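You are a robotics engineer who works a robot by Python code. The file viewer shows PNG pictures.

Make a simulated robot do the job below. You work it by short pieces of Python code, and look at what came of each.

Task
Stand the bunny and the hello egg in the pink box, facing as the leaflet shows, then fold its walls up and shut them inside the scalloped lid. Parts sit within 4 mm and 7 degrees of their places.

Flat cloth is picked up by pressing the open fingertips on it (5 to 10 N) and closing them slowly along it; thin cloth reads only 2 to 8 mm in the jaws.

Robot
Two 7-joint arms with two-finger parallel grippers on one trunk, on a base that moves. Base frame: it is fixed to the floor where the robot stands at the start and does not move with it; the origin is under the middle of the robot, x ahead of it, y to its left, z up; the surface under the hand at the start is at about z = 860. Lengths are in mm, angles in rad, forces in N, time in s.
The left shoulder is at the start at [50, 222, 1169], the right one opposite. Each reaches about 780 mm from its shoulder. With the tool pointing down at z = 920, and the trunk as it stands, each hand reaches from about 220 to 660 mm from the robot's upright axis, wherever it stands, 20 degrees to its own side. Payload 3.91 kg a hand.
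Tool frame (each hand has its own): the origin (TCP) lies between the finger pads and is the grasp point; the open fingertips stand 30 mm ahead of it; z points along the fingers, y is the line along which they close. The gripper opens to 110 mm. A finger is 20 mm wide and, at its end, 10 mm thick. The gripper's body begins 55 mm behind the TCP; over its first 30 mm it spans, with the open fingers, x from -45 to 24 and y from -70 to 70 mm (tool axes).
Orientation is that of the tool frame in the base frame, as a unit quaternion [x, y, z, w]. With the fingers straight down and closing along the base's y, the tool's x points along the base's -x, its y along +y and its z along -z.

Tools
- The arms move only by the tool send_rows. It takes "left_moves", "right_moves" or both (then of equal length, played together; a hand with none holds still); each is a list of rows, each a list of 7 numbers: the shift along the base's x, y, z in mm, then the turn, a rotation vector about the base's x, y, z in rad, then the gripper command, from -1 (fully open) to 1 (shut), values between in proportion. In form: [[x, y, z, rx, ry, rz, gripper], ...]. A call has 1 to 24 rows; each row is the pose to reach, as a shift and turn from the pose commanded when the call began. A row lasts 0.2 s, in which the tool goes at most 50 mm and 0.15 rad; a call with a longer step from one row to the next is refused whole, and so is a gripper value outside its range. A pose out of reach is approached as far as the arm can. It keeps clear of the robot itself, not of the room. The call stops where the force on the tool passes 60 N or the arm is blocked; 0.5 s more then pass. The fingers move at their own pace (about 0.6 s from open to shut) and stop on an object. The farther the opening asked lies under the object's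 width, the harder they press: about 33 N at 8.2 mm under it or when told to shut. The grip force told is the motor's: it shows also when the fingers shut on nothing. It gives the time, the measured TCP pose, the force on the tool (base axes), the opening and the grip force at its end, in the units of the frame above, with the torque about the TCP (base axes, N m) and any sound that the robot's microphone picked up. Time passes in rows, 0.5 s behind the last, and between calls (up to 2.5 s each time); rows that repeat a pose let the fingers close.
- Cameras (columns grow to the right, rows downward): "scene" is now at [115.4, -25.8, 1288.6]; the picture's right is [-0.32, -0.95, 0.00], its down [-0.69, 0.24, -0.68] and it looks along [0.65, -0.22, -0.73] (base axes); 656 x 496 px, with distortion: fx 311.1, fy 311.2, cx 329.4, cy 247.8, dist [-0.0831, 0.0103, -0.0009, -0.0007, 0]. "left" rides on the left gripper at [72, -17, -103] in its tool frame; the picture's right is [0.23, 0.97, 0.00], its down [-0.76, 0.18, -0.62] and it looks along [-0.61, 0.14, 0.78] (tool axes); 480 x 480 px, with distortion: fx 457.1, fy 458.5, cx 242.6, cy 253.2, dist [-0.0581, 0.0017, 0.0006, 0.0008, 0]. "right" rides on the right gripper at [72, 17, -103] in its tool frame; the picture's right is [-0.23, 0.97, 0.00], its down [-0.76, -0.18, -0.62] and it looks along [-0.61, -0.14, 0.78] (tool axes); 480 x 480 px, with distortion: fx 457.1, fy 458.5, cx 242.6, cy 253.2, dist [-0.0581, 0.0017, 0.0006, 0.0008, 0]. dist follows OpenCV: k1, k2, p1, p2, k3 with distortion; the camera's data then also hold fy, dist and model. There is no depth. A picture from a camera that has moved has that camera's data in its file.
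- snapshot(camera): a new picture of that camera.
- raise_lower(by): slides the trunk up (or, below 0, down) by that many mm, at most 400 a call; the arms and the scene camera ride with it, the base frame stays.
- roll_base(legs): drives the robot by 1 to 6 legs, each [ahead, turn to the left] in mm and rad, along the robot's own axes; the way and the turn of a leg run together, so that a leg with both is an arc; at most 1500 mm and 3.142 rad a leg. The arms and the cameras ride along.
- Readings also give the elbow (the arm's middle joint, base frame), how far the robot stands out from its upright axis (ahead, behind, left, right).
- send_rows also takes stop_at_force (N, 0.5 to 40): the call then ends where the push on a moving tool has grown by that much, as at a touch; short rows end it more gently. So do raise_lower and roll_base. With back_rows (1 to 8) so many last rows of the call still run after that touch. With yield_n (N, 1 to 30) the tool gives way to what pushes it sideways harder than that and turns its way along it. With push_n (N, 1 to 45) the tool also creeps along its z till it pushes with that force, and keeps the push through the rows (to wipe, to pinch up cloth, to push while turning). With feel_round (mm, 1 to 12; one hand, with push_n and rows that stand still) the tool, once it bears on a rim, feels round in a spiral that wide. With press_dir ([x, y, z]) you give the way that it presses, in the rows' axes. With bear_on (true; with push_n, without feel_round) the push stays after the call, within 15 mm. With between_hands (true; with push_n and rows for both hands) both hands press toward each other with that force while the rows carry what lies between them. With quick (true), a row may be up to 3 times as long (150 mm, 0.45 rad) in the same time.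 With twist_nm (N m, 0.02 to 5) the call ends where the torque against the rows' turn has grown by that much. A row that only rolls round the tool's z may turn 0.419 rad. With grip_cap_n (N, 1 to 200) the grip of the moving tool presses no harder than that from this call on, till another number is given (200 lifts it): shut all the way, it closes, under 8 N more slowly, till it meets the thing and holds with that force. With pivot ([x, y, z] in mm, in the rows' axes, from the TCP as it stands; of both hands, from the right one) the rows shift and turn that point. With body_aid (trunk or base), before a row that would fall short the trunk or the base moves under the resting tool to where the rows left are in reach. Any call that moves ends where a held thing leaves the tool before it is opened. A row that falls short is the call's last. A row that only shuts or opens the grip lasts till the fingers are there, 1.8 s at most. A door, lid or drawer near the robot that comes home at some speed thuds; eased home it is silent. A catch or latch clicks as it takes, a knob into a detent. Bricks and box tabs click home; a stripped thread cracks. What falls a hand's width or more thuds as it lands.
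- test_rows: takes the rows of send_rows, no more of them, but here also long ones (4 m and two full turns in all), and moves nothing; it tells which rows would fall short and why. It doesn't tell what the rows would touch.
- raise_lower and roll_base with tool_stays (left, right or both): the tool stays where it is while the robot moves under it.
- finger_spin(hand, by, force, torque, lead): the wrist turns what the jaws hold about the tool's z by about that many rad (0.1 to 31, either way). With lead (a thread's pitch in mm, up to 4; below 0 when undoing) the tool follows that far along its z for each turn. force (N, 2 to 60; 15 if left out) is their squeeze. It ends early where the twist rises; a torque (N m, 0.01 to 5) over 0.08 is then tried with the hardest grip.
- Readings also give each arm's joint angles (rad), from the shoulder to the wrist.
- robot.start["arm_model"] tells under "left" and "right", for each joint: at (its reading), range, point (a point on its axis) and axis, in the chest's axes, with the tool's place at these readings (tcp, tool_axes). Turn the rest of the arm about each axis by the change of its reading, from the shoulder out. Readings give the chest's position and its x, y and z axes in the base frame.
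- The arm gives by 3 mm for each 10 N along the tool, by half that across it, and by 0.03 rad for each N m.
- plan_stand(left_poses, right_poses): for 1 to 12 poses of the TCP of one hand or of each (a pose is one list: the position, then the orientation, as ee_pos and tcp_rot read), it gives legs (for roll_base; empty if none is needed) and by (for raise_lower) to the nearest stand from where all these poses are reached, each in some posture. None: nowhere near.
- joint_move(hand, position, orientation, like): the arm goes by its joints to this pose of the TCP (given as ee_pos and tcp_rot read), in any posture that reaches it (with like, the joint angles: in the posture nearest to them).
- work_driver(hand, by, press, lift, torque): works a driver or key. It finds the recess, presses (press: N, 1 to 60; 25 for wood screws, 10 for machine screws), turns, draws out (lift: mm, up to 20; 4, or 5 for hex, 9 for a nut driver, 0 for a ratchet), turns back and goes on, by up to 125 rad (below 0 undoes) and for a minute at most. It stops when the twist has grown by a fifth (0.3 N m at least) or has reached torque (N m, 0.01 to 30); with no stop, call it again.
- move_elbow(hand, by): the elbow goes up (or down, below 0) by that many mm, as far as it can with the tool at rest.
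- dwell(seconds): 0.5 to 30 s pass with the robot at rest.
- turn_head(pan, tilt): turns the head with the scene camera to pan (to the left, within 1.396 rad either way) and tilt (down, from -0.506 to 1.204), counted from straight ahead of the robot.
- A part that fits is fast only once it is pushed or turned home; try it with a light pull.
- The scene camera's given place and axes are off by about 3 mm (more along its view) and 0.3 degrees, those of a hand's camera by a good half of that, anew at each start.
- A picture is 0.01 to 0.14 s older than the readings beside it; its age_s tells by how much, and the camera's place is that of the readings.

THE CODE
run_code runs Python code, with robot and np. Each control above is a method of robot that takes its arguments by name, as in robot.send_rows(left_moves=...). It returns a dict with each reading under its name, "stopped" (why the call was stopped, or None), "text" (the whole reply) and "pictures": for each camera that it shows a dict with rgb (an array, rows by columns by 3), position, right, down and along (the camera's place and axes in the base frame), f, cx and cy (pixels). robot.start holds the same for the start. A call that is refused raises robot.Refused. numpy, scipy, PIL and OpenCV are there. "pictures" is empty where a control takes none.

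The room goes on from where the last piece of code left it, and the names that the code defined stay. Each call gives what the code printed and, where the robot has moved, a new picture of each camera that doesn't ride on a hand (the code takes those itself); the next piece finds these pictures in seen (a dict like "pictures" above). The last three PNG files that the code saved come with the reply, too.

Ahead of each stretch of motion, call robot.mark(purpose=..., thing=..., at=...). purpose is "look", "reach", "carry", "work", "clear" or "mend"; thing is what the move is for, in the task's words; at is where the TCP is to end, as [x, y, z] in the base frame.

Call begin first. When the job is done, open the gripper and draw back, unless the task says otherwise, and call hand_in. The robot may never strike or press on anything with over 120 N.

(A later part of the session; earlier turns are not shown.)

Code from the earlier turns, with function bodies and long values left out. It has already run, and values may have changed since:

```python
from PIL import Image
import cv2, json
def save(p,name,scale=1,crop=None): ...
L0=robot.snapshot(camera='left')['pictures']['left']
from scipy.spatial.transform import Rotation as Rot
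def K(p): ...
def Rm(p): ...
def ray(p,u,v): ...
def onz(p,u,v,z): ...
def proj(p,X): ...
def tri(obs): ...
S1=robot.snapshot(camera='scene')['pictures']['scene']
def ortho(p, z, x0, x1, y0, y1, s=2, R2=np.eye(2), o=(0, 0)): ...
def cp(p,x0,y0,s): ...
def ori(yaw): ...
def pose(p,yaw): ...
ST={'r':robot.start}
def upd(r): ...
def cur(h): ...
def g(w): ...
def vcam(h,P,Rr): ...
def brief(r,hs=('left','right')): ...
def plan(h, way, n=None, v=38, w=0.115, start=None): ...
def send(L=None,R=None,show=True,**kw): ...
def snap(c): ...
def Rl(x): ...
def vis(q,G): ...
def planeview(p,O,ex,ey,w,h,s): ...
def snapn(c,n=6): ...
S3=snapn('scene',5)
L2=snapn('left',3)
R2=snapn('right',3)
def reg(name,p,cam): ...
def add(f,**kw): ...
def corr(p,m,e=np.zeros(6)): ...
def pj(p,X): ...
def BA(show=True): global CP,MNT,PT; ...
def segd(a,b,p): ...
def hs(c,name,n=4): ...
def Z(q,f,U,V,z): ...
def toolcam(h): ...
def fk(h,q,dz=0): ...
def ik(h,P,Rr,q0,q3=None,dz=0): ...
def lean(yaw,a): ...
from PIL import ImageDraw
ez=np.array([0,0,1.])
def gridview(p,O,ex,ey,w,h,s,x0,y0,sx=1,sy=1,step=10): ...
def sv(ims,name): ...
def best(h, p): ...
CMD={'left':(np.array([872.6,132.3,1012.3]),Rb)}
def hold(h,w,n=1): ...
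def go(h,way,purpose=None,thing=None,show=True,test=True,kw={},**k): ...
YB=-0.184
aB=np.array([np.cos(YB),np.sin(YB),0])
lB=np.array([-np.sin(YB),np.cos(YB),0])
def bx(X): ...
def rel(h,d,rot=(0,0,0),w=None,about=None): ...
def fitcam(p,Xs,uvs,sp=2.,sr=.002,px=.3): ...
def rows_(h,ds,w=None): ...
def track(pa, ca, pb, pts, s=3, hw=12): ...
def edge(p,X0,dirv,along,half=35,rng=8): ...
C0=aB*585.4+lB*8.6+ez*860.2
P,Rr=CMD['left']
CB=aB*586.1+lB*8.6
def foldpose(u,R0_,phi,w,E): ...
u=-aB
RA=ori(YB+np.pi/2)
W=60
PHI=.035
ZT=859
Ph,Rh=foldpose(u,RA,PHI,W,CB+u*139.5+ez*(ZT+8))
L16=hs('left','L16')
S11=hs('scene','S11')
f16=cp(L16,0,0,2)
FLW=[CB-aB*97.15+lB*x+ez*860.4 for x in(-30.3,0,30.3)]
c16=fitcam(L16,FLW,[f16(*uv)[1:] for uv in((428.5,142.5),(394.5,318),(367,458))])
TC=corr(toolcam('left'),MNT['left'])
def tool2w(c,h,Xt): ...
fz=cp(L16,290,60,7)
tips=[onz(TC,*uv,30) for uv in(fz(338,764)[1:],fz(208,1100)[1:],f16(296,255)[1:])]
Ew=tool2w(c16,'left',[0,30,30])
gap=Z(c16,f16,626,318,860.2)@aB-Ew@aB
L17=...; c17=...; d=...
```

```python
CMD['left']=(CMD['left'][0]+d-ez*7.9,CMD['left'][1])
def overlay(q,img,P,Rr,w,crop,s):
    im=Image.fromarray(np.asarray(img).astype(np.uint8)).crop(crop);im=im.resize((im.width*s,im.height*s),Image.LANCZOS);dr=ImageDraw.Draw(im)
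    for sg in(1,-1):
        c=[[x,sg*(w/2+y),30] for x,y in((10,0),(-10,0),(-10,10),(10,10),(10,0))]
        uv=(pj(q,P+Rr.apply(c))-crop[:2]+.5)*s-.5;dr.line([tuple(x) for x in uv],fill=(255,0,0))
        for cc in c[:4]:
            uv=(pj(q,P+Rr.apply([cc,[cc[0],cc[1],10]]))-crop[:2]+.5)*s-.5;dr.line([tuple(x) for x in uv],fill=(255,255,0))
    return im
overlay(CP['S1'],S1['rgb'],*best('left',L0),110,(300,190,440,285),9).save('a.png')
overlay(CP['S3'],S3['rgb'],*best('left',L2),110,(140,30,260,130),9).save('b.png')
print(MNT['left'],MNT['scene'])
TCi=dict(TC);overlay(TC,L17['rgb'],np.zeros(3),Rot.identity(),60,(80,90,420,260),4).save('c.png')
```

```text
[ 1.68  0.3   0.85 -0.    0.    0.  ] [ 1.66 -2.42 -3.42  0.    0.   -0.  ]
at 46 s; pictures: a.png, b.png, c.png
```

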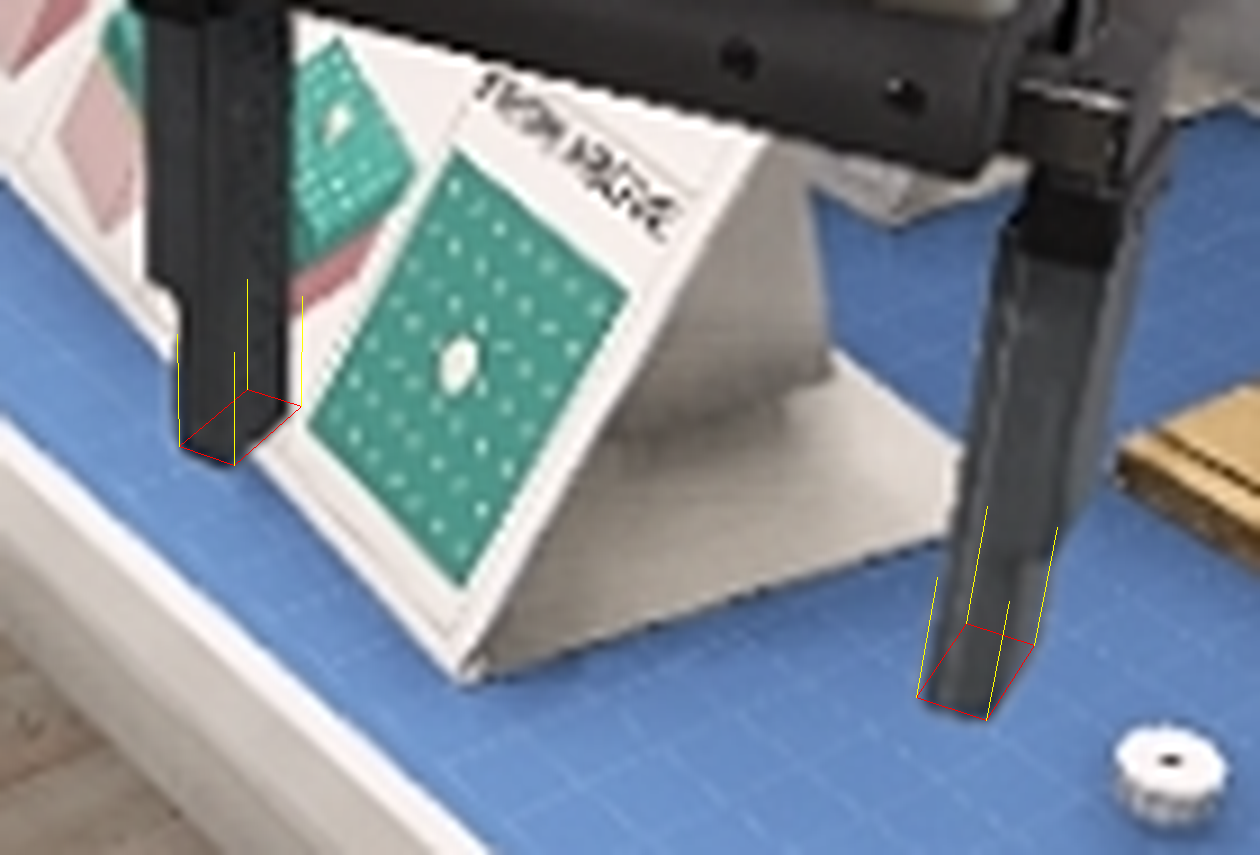

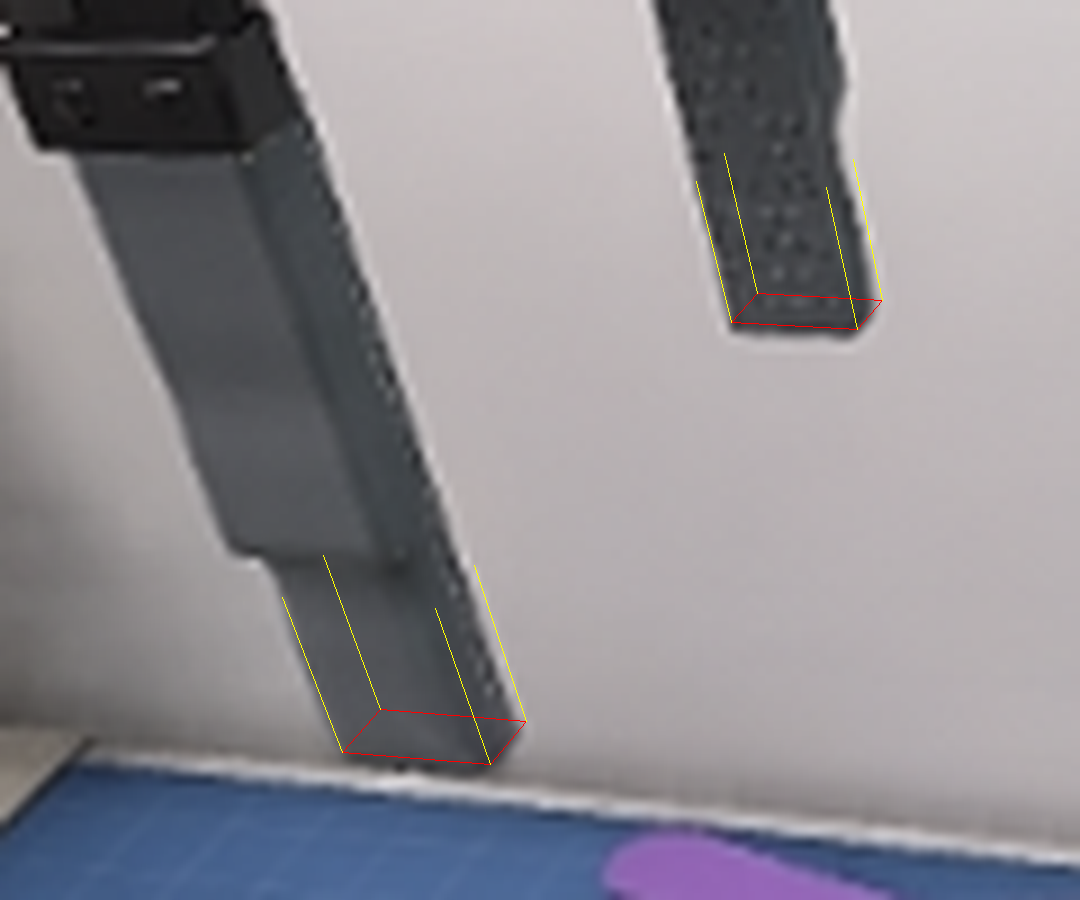

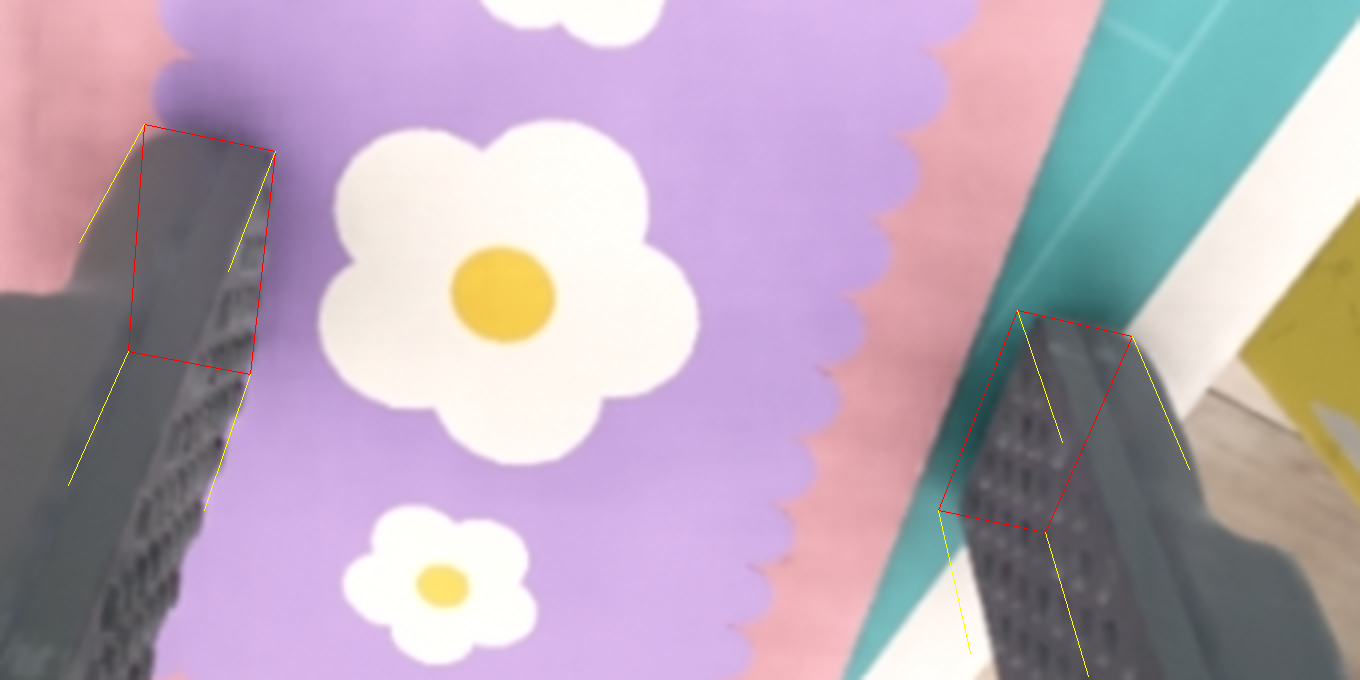

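```python
path=[(1,-.7),(3,-.9),(4.6,-.5),(6,.6),(7.3,2.6),(8.6,6),(10.1,10.5),(11.9,15.5),(13.6,20)]
rows=rows_('left',[-u*s+ez*h for s,h in path])
E0=CMD['left'][0].copy()
robot.mark(purpose='work',thing='purple wall',at=(E0+rows[-1][:3]).tolist())
r=send(L=rows);CMD['left']=(E0+rows[-1][:3],CMD['left'][1])
L18=hs('left','L18');save(L18,'l.png',2)
S12=hs('scene','S12');save(S12,'b.png',6,(205,190,405,370))
```

```text
t 47.7 stopped None
left [484.9, -79.9, 910.5] [-0.639, 0.769, -0.014, 0.011] F [-0.5, 0.5, -0.4] T [-0.03, -0.04, -0.03] w 60.3 ff 0.1 elb [626.6, 143.2, 1213.0] q [1.773, 0.55, -2.053, 2.339, -1.745, 1.199, 0.492]
  > left joints allow a turn about the tool's z of: [3.491, -2.618]
at 48 s; pictures: scene, l.png, b.png
```

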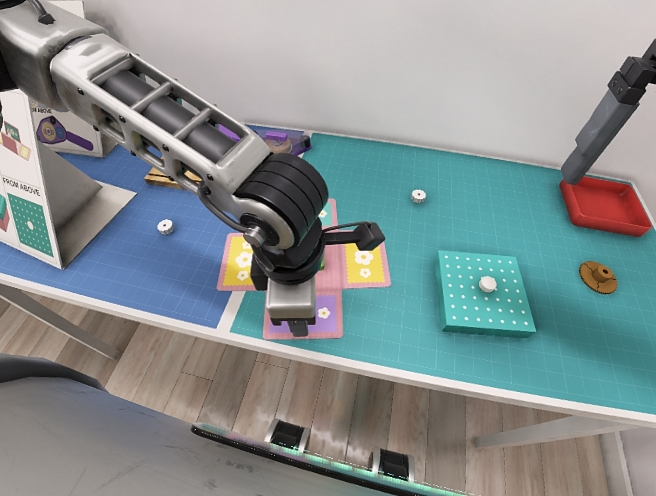

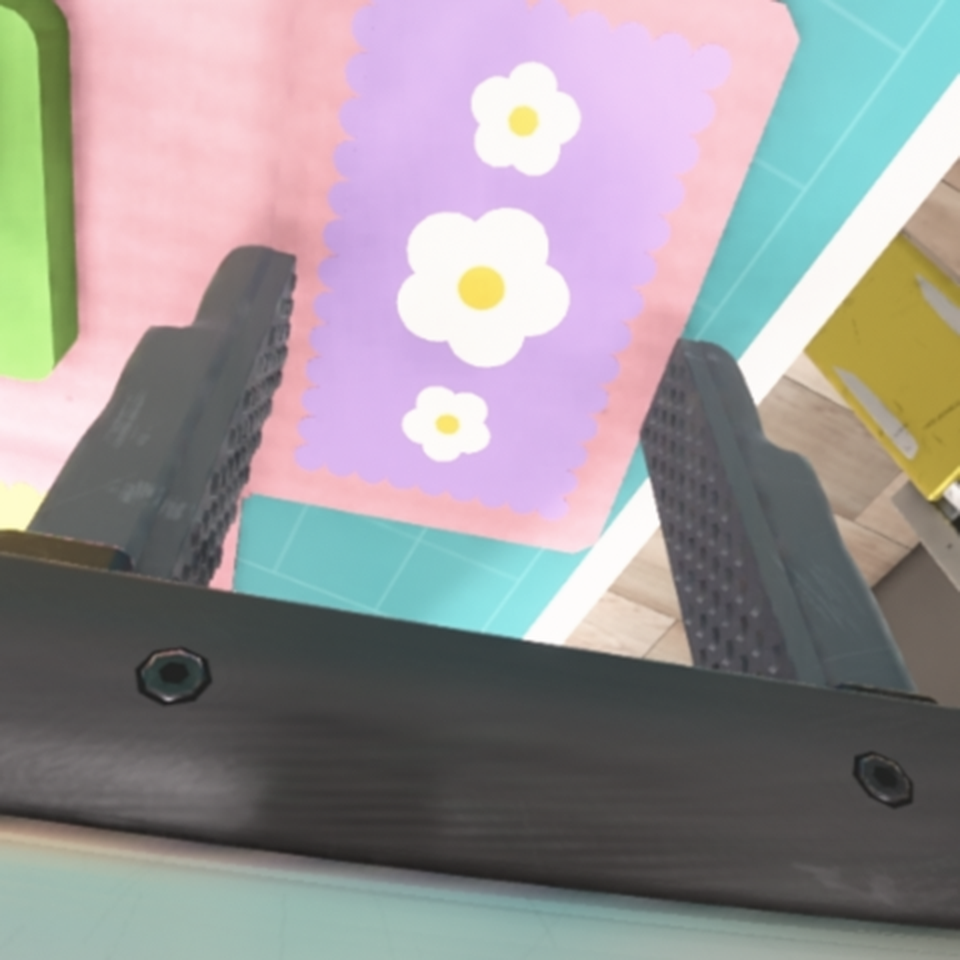

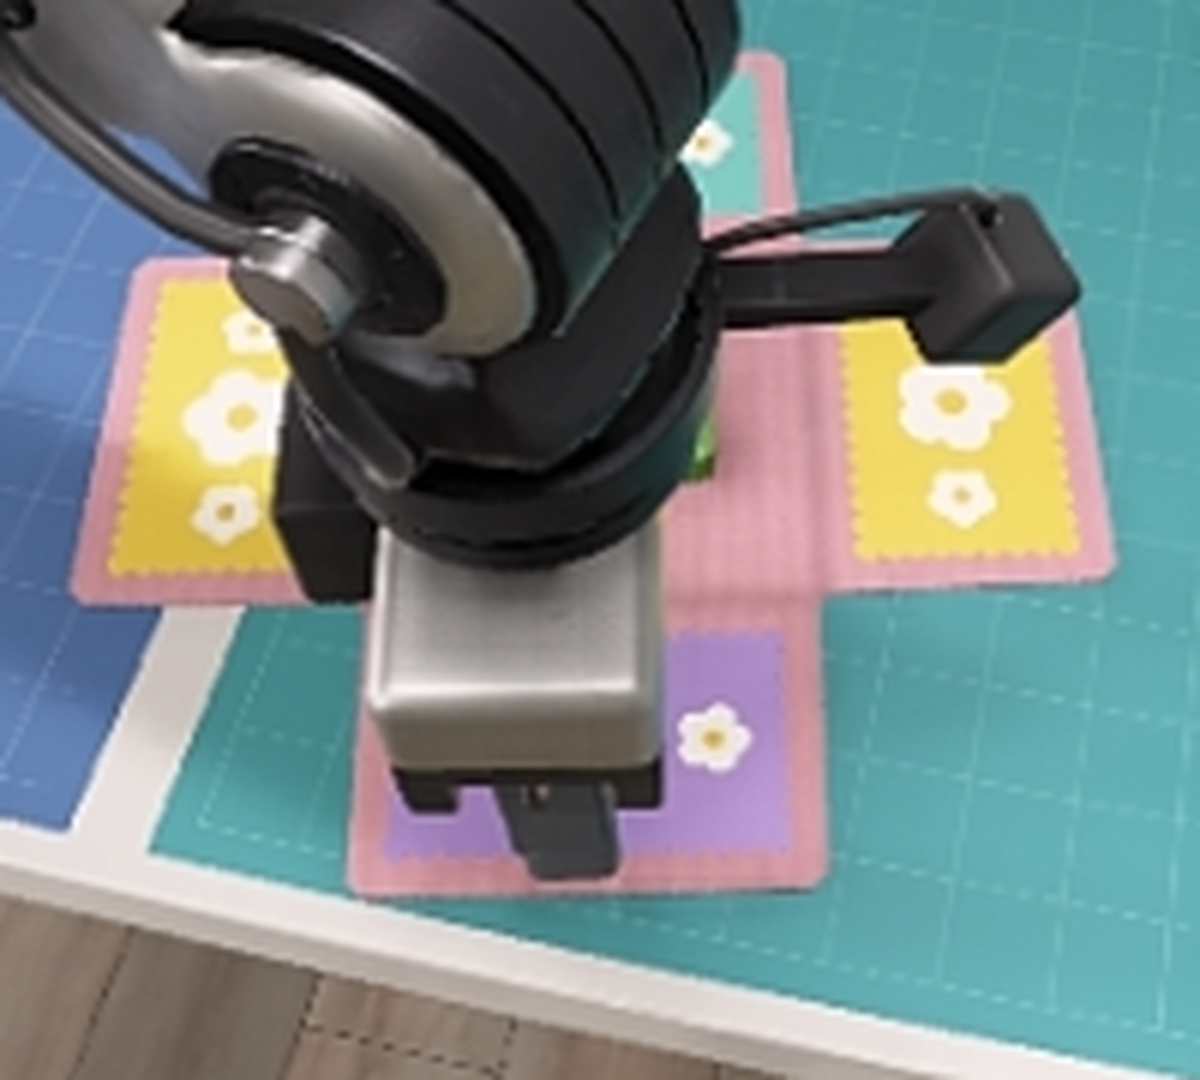

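```python
def wallpt(C,yaw,k,th,s,t,z0=860.3):
    # k: 0 teal,1 left,2 purple,3 right; s along wall from hinge, t along hinge (ccw)
    an=yaw+k*np.pi/2;uu=np.array([np.cos(an),np.sin(an),0]);vv=np.cross(ez,uu)
    return np.array([C[0],C[1],z0])+uu*(59.2+s*np.cos(th))+ez*s*np.sin(th)+vv*t
f18=cp(L18,0,0,2);fs=cp(S12,205,190,6);cS=CP['S3']
for uv,n_ in(((952,401),'yRC'),((241,416),'yLC'),((962,495),'yRn'),((226,512),'yLn'),((702,143),'tR'),((714,738),'purR')): print(n_,np.array(bx(Z(cS,fs,*uv,PT[n_][2])))-bx(PT[n_]))
c18=corr(L18,MNT['left'])
f17=cp(L17,0,0,2)
pairs=[((450.5,143.5),(523.5,121)),((411.5,327),(481.5,287.5)),((381,473),(447.5,424)),((761,52),(800,37)),((551,598),(598,546)),((527,607),(578,554)),((226,553),(252,492)),((749,210),(806,188)),((858,56),(903,52))]
for p1,p2 in pairs: print(bx(Z(c17,f17,*p1,860.3)),np.array(bx(Z(c18,f18,*p2,860.3)))-bx(Z(c17,f17,*p1,860.3)))
```

```text
yRC [ 3.5  -1.31  0.  ]
yLC [ 3.4  -0.73  0.  ]
yRn [ 3.55 -1.37  0.  ]
yLn [ 3.36 -0.45  0.  ]
tR [ 2.88 -0.91  0.  ]
purR [ 3.1  -1.33  0.  ]
[488.83, -21.7, 860.3] [ 3.36 -0.25  0.  ]
[488.97, 8.52, 860.3] [ 3.25 -0.44  0.  ]
[489.09, 38.91, 860.3] [ 3.13 -0.59  0.  ]
[450.43, -43.94, 860.3] [ 3.62 -0.68  0.  ]
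[450.53, 61.2, 860.3] [2.93 0.05 0.  ]
[454.58, 64.9, 860.3] [ 2.47 -0.3   0.  ]
[516.04, 66.05, 860.3] [13.51 -0.43  0.  ]
[443.46, -22.98, 860.3] [-0.22 -0.07  0.  ]
[437.45, -46.82, 860.3] [0.18 0.09 0.  ]
at 48 s; pictures: none, as the robot has not moved
```

```python
CB=aB*589.4+lB*7.9
Rr_=lean(YB-np.pi/2,-0.73);Pr=aB*589.4-lB*103+ez*861.2-Rr_.apply([-10,0,30])
Pb,Rb=best('right',R2);CMD['right']=((Pb+cur('right')[0])/2,Rb);print(Pb,cur('right')[0])
print('lid corners',[bx(onz(CP['S3'],*uv,885)) for uv in((438,250.3),(516,256.5),(535.5,331.5),(443.5,325.5))])
print('body low',bx(Pr+Rr_.apply([-45,-70,-55])),'cam',bx(Pr+Rr_.apply([72,17,-103])))
def go2(wl,wr,n,purpose,thing,at,kw={},**k):
    L=plan('left',wl,n=n,start=CMD['left'],**k);R=plan('right',wr,n=n,start=CMD['right'],**k)
    t_=robot.test_rows(left_moves=L,right_moves=R)['text']
    if 'every row' not in t_: raise Exception(t_)
    robot.mark(purpose=purpose,thing=thing,at=list(map(float,at)))
    r=send(L=L,R=R,**kw)
    for h,rows in(('left',L),('right',R)):
        Rf=Rot.from_rotvec(rows[-1][3:6])*CMD[h][1];CMD[h]=(CMD[h][0]+rows[-1][:3],Rf) if not r['stopped'] else (cur(h)[0],Rf)
    return r
Pl=E0-u*3.0+ez*2.5
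r=go2([(Pl+ez*8,None),(Pl,None)],[(Pr+ez*70-lB*35-aB*10,Rr_,80),(Pr+ez*6,Rr_,80)],17,'mend','pink box (hold it down)',Pr)
R3=hs('right','R3');save(R3,'r.png',2)
S=snapn('scene',3);save(S,'s.png',3,(200,120,600,380))
```

```text
[ 417.7  -373.93 1144.85] [ 418.2 -374.3 1144.9]
lid corners [[582.04, -206.13, 885.0], [566.67, -332.34, 885.0], [441.85, -314.06, 885.0], [456.95, -185.29, 885.0]]
body low [519.4, -185.77, 901.2] cam [606.4, -130.59, 1014.99]
t 51.6 stopped None
left [475.5, -77.7, 893.6] [-0.639, 0.769, -0.014, 0.011] F [-0.7, -0.7, 0.3] T [0.05, 0.02, -0.01] w 60.3 ff 0.0 elb [627.7, 131.8, 1201.1] q [1.726, 0.522, -2.08, 2.346, -1.817, 1.189, 0.548]
right [560.4, -221.2, 893.8] [0.72, 0.596, 0.274, -0.227] F [0.2, -0.6, 0.1] T [0.02, -0.02, 0.0] w 80.0 ff 0.0 elb [297.7, -500.2, 1083.9] q [1.241, 0.55, -1.56, 1.627, -1.269, 0.939, -0.983]
  > left joints allow a turn about the tool's z of: [3.665, -2.618]
  > right joints allow a turn about the tool's z of: [4.887, -1.92]
at 52 s; pictures: scene, r.png, s.png
```

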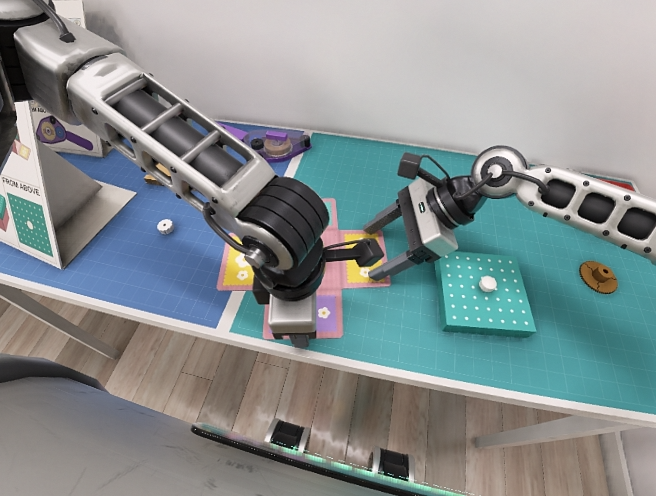

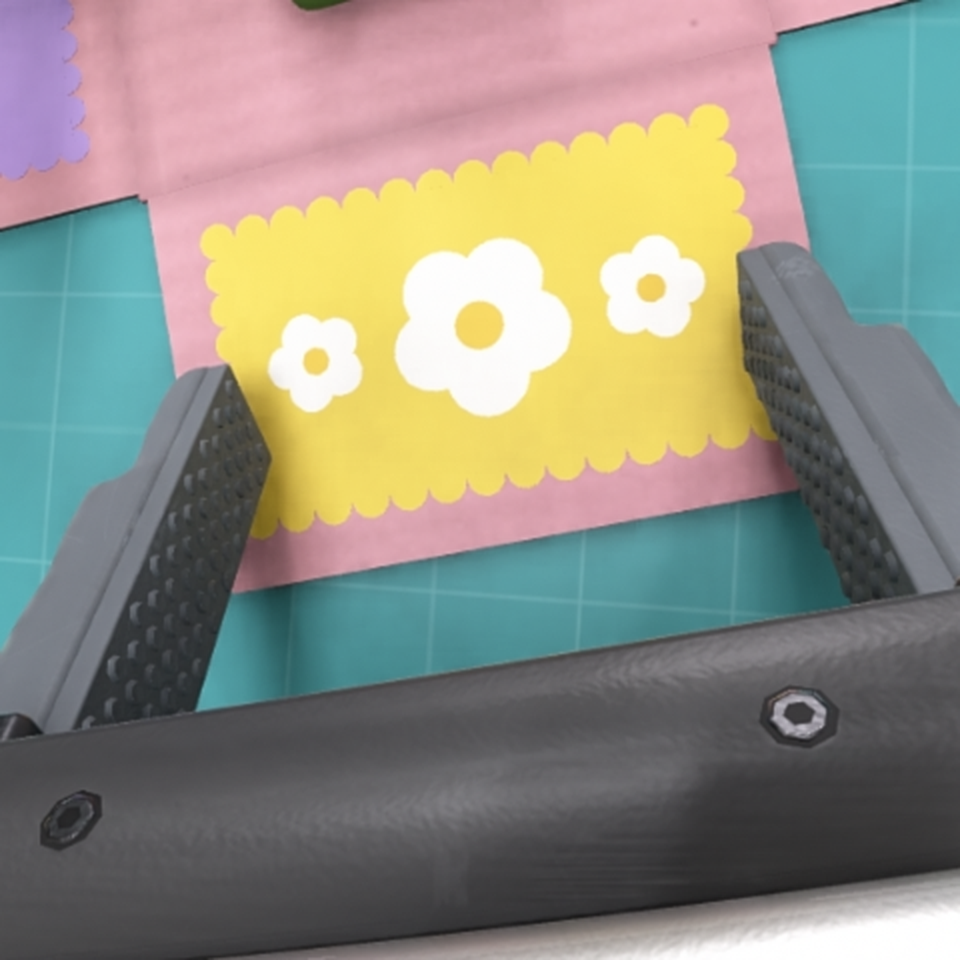

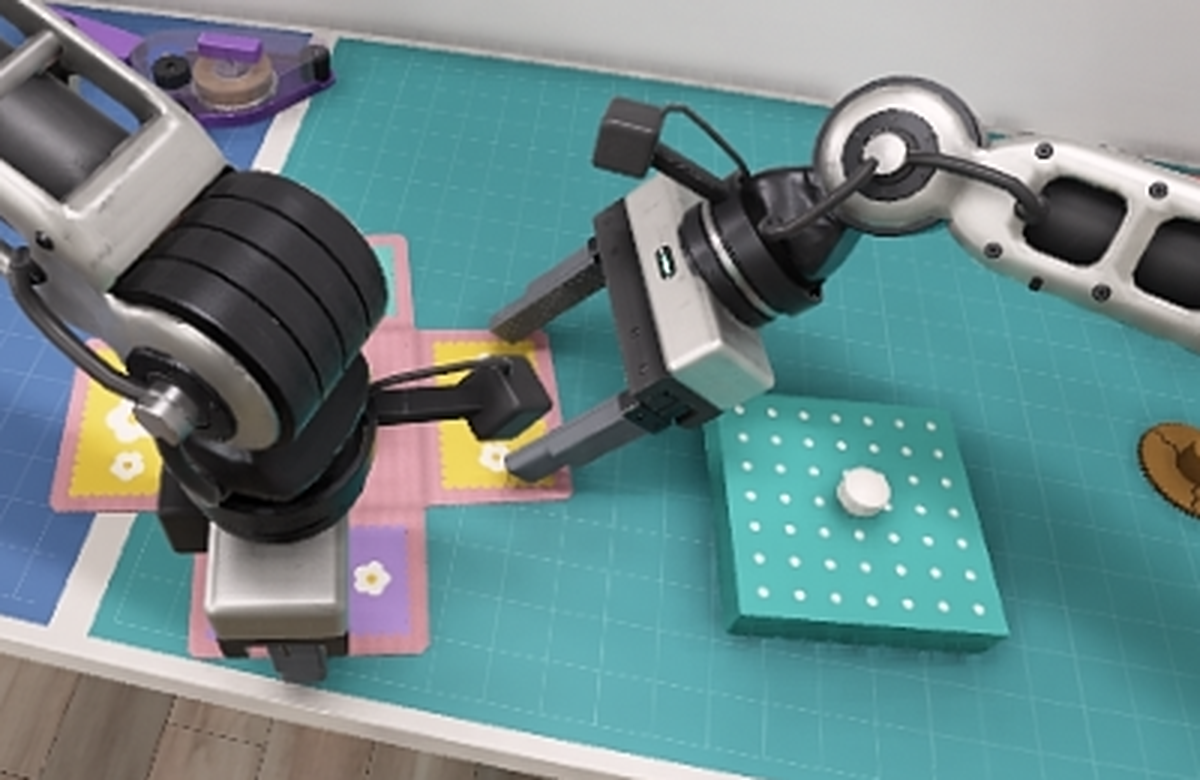

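```python
print(best('right',R3)[0],CMD['right'][0])
r=go2([rel('left',-ez*3.0)],[rel('right',-ez*9.5)],5,'work','pink box (hold it down)',CMD['right'][0]-ez*6)
L19=hs('left','L19');save(L19,'a.png',7,(290,100,430,270))
```

```text
[ 558.16 -222.62  894.31] [ 558.31 -221.44  896.22]
t 52.8 stopped None
left [474.4, -78.0, 890.8] [-0.639, 0.769, -0.014, 0.011] F [-0.2, 0.4, -0.6] T [-0.05, 0.02, 0.03] w 60.3 ff 0.0 elb [626.6, 131.6, 1198.0] q [1.719, 0.518, -2.084, 2.344, -1.827, 1.187, 0.555]
right [559.9, -220.9, 889.7] [0.719, 0.596, 0.275, -0.228] F [0.3, -0.7, 6.7] T [0.08, 0.08, 0.05] w 79.8 ff 0.0 elb [294.6, -500.9, 1081.7] q [1.23, 0.548, -1.56, 1.62, -1.271, 0.934, -0.993]
  > left joints allow a turn about the tool's z of: [3.665, -2.618]
  > right joints allow a turn about the tool's z of: [4.887, -1.92]
at 53 s; pictures: scene, a.png
```

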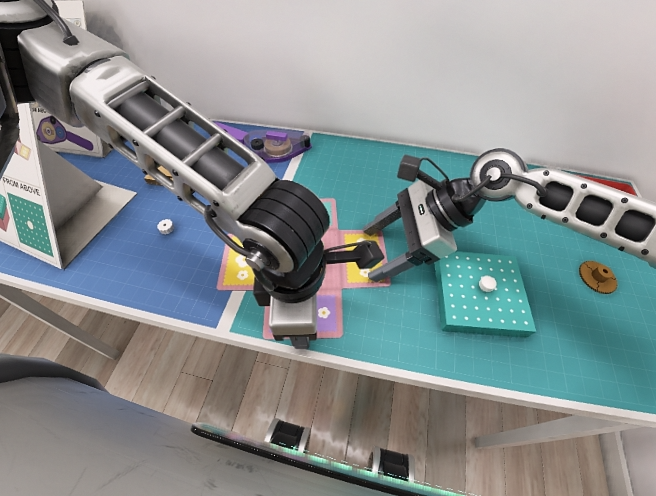

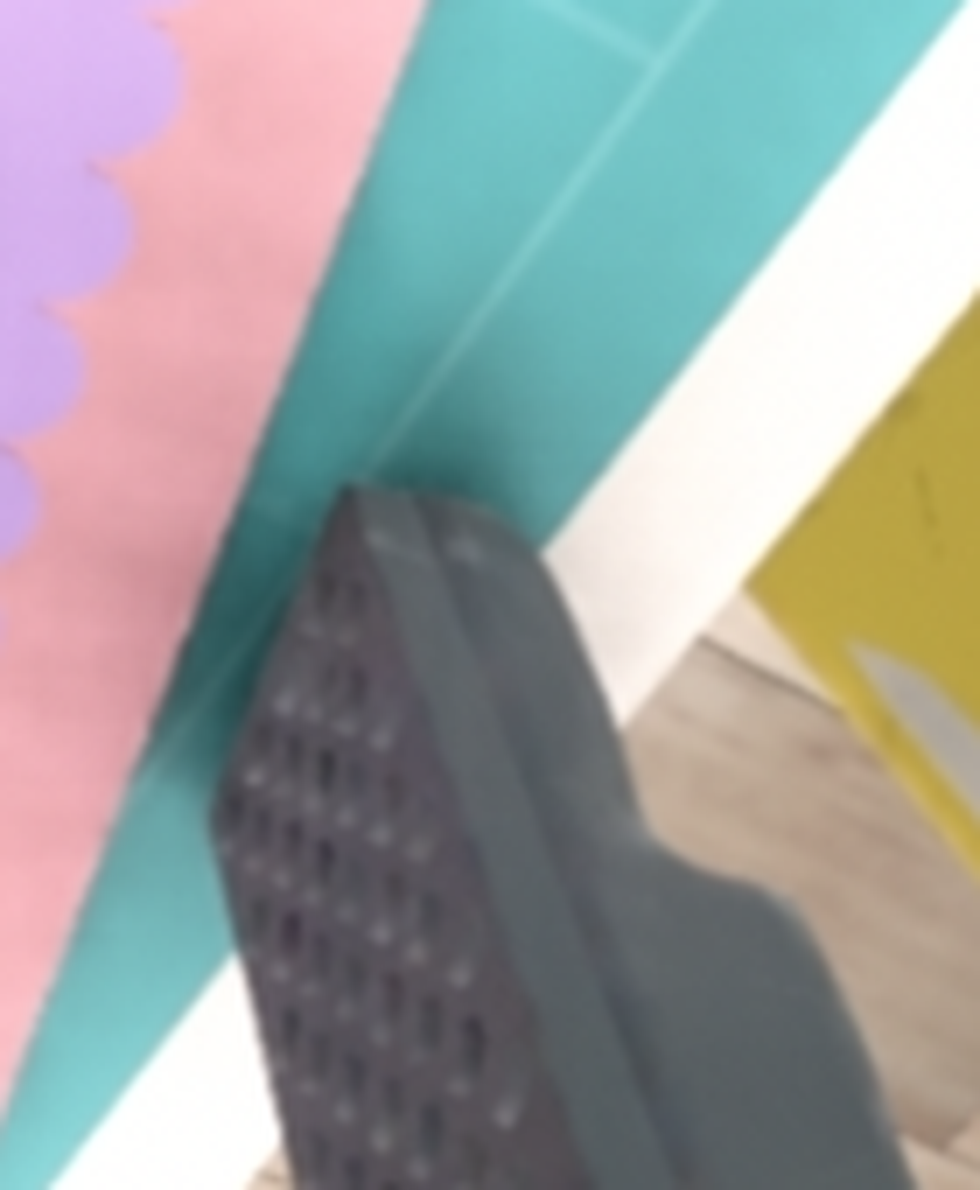

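```python
r=go2([rel('left',-ez*2.2)],[rel('right',-ez*4)],3,'work','purple wall',CMD['left'][0])
L20=hs('left','L20');save(L20,'a.png',7,(290,100,430,270))
FLW=[CB-aB*97.15+lB*x+ez*860.4 for x in(-30.3,0,30.3)]
def yellowc(p,uv,rad=14):
    im=np.asarray(p['rgb']).astype(float);uv=np.array(uv,float)
    for _ in range(3):
        x0,y0=np.round(uv).astype(int);xs=slice(max(0,x0-rad),x0+rad+1);ys=slice(max(0,y0-rad),y0+rad+1)
        w_=np.clip(im[ys,xs,0]-im[ys,xs,2]-12,0,None);w_=np.clip(w_/(w_.max()*.7+1e-6),0,1)
        Y,X=np.mgrid[0:im.shape[0],0:im.shape[1]];uv=np.array([(X[ys,xs]*w_).sum(),(Y[ys,xs]*w_).sum()])/w_.sum()
    return uv
for p in(L17,L19,L20):
    uv=[yellowc(p,x,r_) for x,r_ in(((225,72),12),((205,163),18),((190,236),10))];c=fitcam(p,FLW,uv);print(bx(tool2w(c,'left',[0,30,30])),bx(tool2w(c,'left',[0,-30,30])))
```

```text
t 53.6 stopped None
left [474.6, -77.6, 890.6] [-0.639, 0.769, -0.015, 0.011] F [1.5, 0.3, 7.0] T [0.11, 0.22, -0.04] w 60.1 ff 0.1 elb [630.1, 138.7, 1198.0] q [1.717, 0.522, -2.084, 2.344, -1.829, 1.185, 0.553]
right [559.9, -221.1, 889.5] [0.72, 0.594, 0.278, -0.228] F [-1.2, -2.6, 15.7] T [0.18, 0.19, 0.11] w 79.8 ff 0.1 elb [296.7, -502.4, 1078.5] q [1.225, 0.548, -1.557, 1.616, -1.267, 0.932, -1.0]
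  > left joints allow a turn about the tool's z of: [3.665, -2.618]
  > right joints allow a turn about the tool's z of: [4.887, -1.92]
fit [-1.52 -0.33 -1.15 -0.03  0.3  -0.76] max px 0.31221385887829456
[451.4, 8.53, 861.33] [511.37, 8.6, 863.43]
fit [ 0.23  0.06 -0.76 -0.03  0.22 -0.25] max px 0.10619217519749213
[451.26, 8.42, 861.54] [511.22, 8.43, 863.78]
fit [ 0.25 -0.19 -0.57  0.01 -0.07  0.12] max px 0.08440417793963206
[451.46, 8.77, 861.39] [511.42, 8.92, 863.57]
at 54 s; pictures: scene, a.png
```

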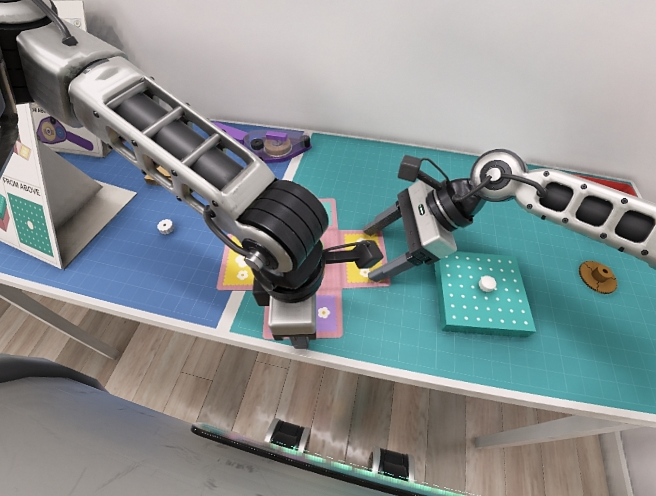

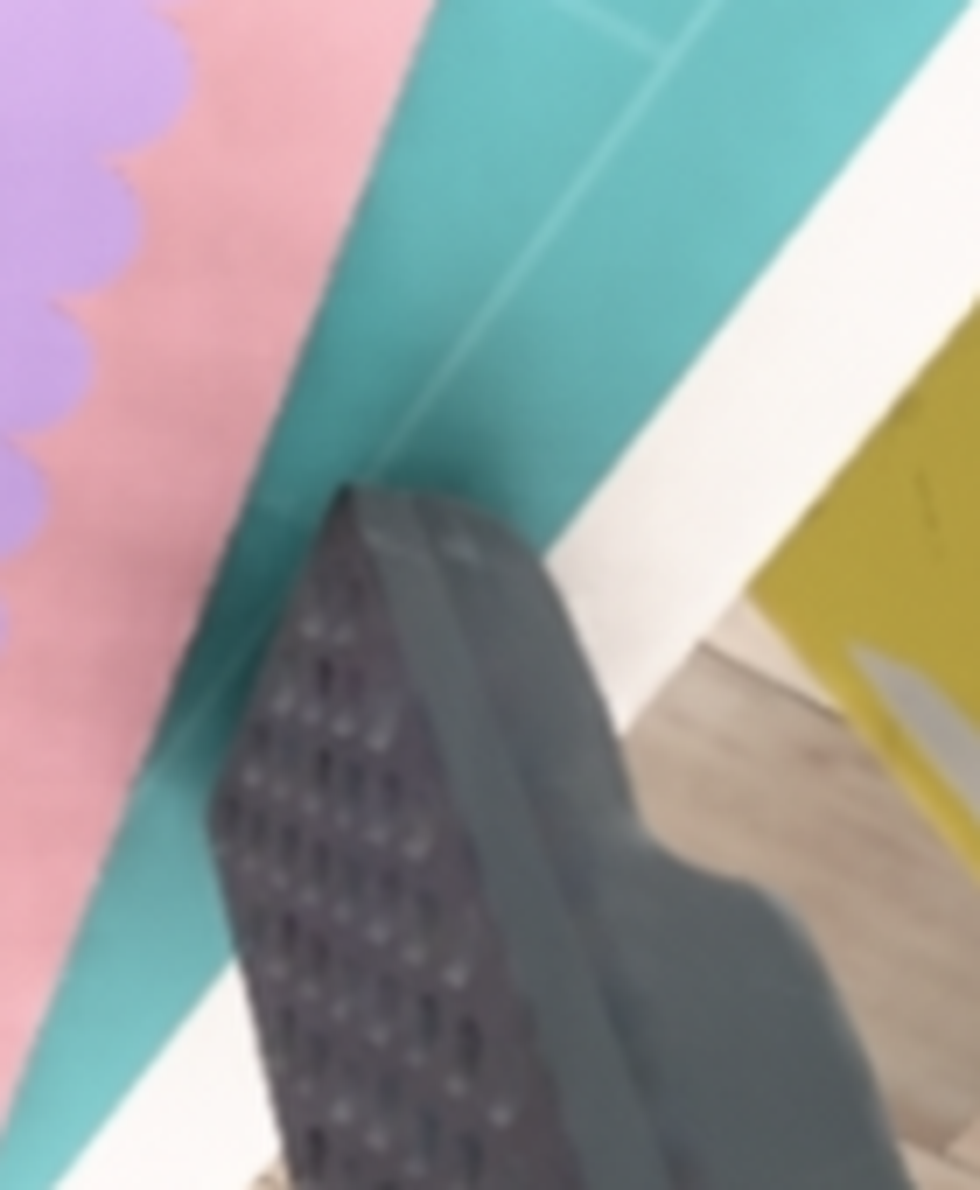

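```python
E0=CMD['left'][0]+ez*2.1
path=[(1.5,.8),(3,1.2),(4.2,1.5),(4.5,2.6),(4.6,5),(4.9,9),(5.7,15),(7.2,22)]
rows=rows_('left',[-u*s+ez*h for s,h in path])
robot.mark(purpose='work',thing='purple wall',at=(CMD['left'][0]+rows[-1][:3]).tolist())
r=send(L=rows,show=False);brief(r);CMD['left']=(CMD['left'][0]+rows[-1][:3],CMD['left'][1])
L21=hs('left','L21');save(L21,'l.png',2)
S13=hs('scene','S13');save(S13,'b.png',6,(205,190,405,370));save(snapn('right',2),'r.png',2)
```

```text
t 56.2 stopped None
left [481.2, -79.6, 911.0] [-0.639, 0.769, -0.015, 0.012] F [0.3, 0.1, 0.0] T [0.02, 0.02, -0.02] w 60.3 ff 0.1 elb [623.3, 142.3, 1211.4] q [1.765, 0.546, -2.042, 2.346, -1.747, 1.21, 0.504]
right [559.9, -221.1, 889.5] [0.719, 0.594, 0.278, -0.229] F [-1.3, -2.6, 15.0] T [0.15, 0.15, 0.03] w 79.8 ff 0.0 elb [296.7, -502.4, 1078.5] q [1.225, 0.548, -1.557, 1.616, -1.267, 0.934, -1.0]
  > left joints allow a turn about the tool's z of: [3.491, -2.618]
at 56 s; pictures: scene, l.png, b.png, r.png
```

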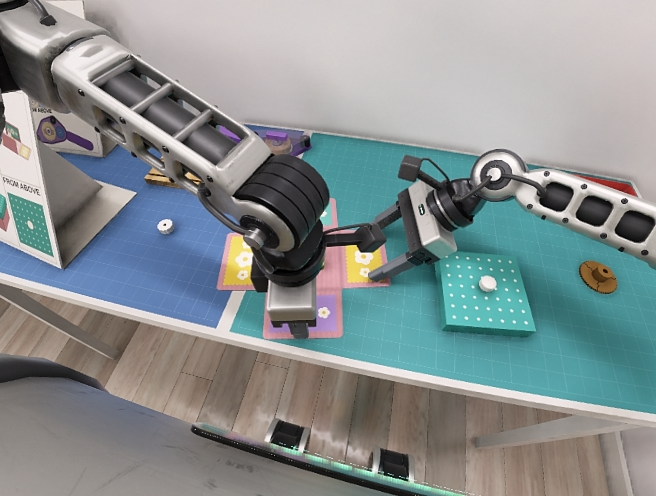

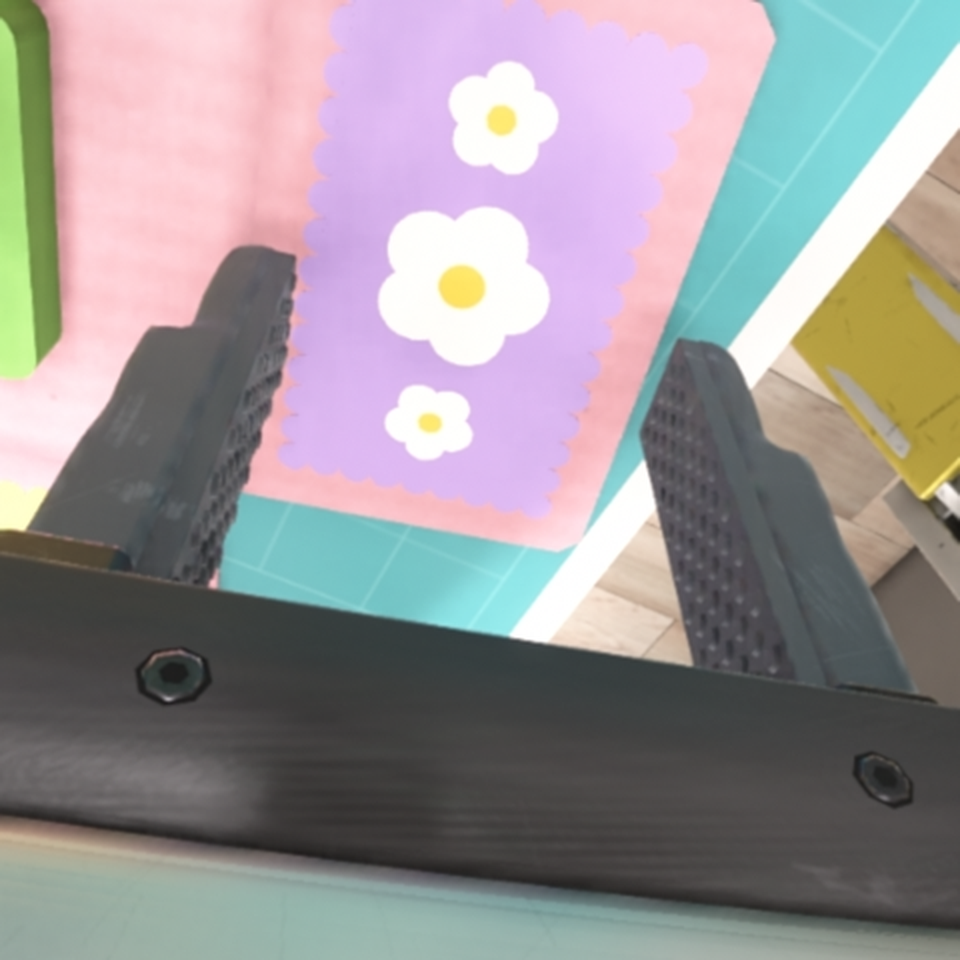

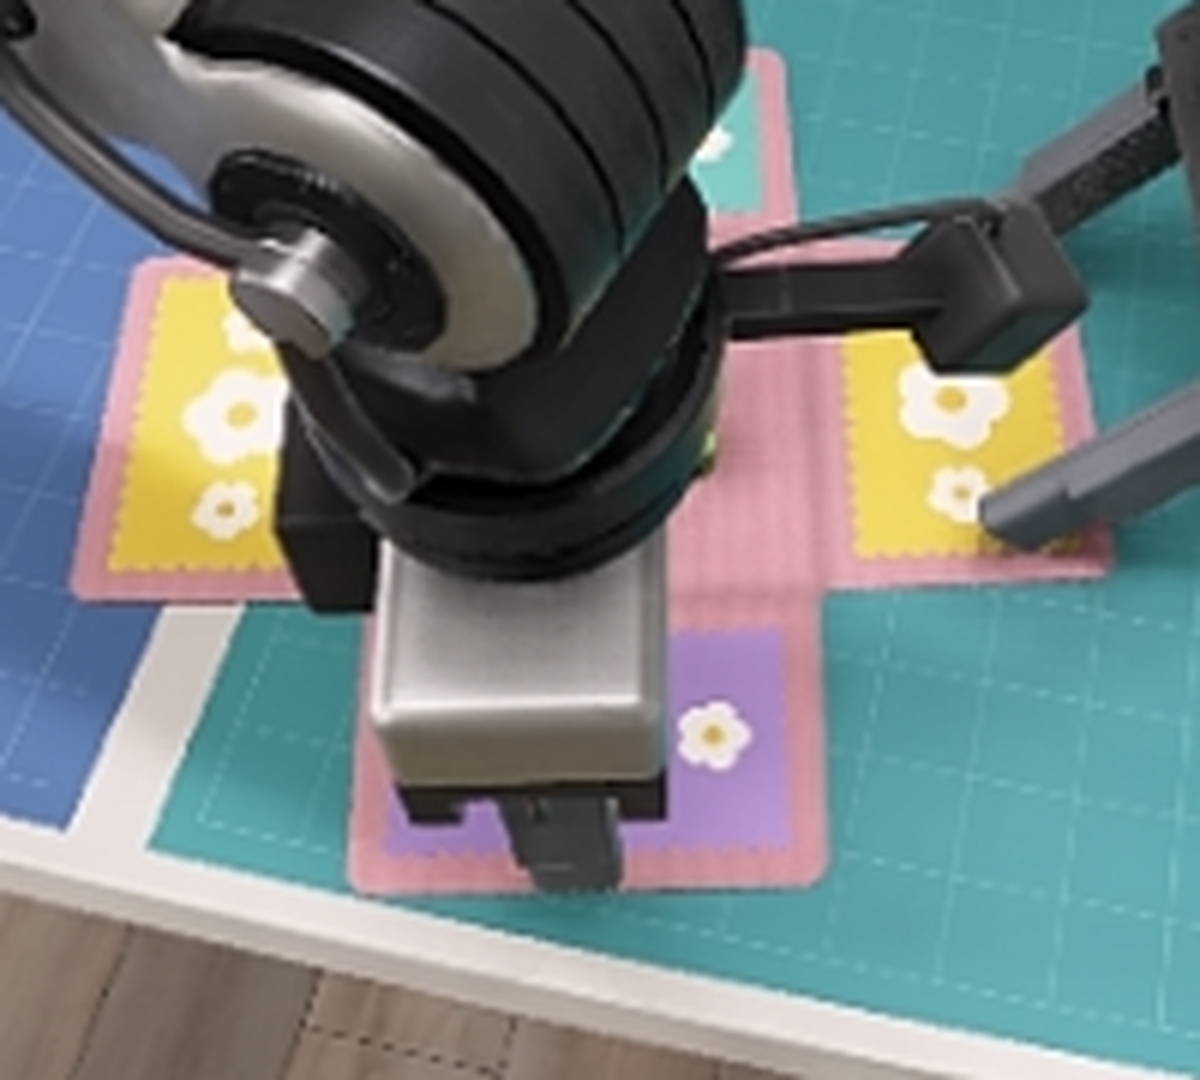

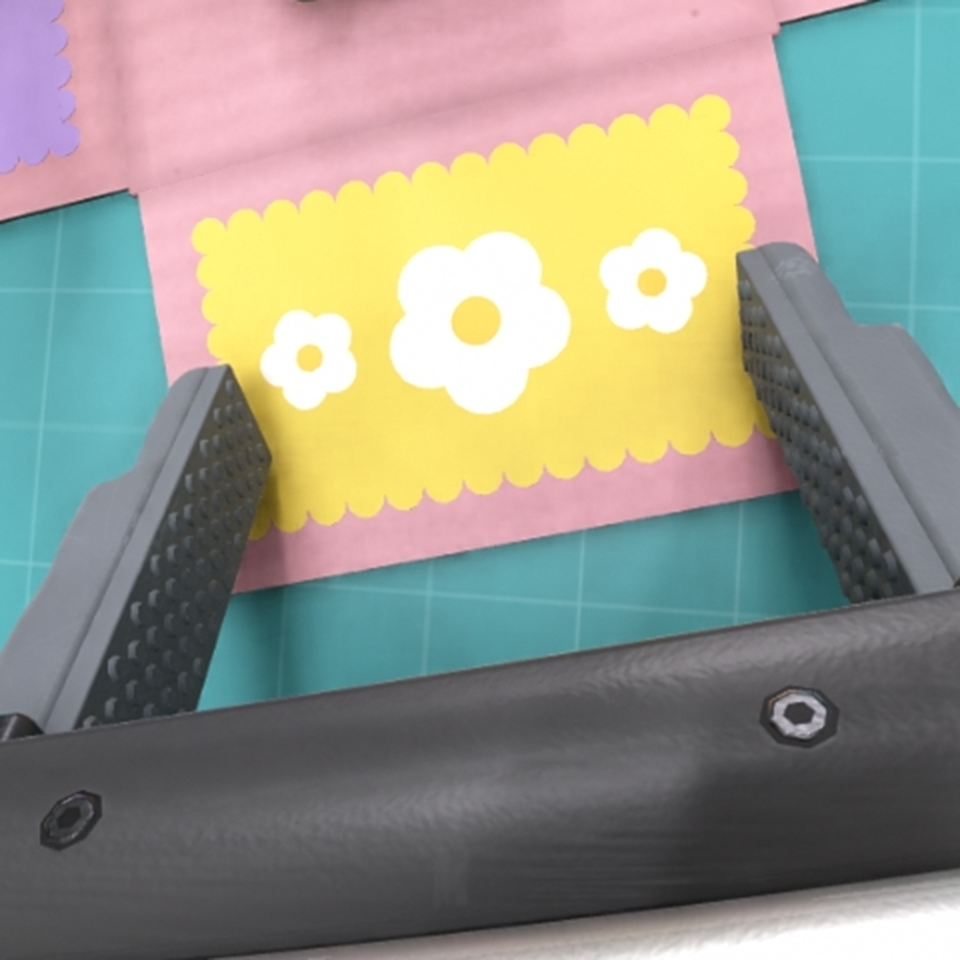

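```python
Ec=E0+CMD['left'][1].apply([0,30,30])   # commanded pad edge at touch, last time
print(bx(Ec))
W=90;PHI=.016
Et=Ec-u*.5-ez*.2
P1,R1=foldpose(u,RA,PHI,W,Et+ez*6+u*1);P2,_=foldpose(u,RA,PHI,W,Et-ez*1.2)
r=go('left',[(P1,R1,W),(P2,R1,W)],'mend','purple wall',n=7)
def padrel(name,guess=None):
    p=hs('left',name);c=corr(p,MNT['left']);uv=[yellowc(p,x,r_) for x,r_ in zip(pj(c,np.array(FLW)),(12,18,10))]
    c=fitcam(p,FLW,uv);w_=ST['r']['left_gripper_width'];print('pad',bx(tool2w(c,'left',[0,w_/2+.5,30])),'inner',bx(tool2w(c,'left',[0,-w_/2,30])),'edge',round(FLW[1]@aB-38.5,2));return p
L22=padrel('L22');save(L22,'l.png',2)
```

```text
[452.12, 10.89, 858.5]
t 57.8 stopped None
left [489.7, -79.8, 890.8] [-0.639, 0.769, -0.007, 0.005] F [0.1, 0.8, 3.7] T [0.06, 0.26, -0.06] w 90.4 ff 0.0 elb [627.0, 144.5, 1198.9] q [1.723, 0.55, -2.089, 2.288, -1.784, 1.164, 0.457]
  > left joints allow a turn about the tool's z of: [3.491, -2.618]
cmd [490.74 -80.25 887.82] rows 7
fit [ 0.04  0.3  -0.73 -0.06  0.01 -0.01] max px 0.05317995646817053
pad [451.28, 9.01, 860.94] inner [542.16, 9.03, 862.45] edge 453.75
at 58 s; pictures: scene, l.png
```

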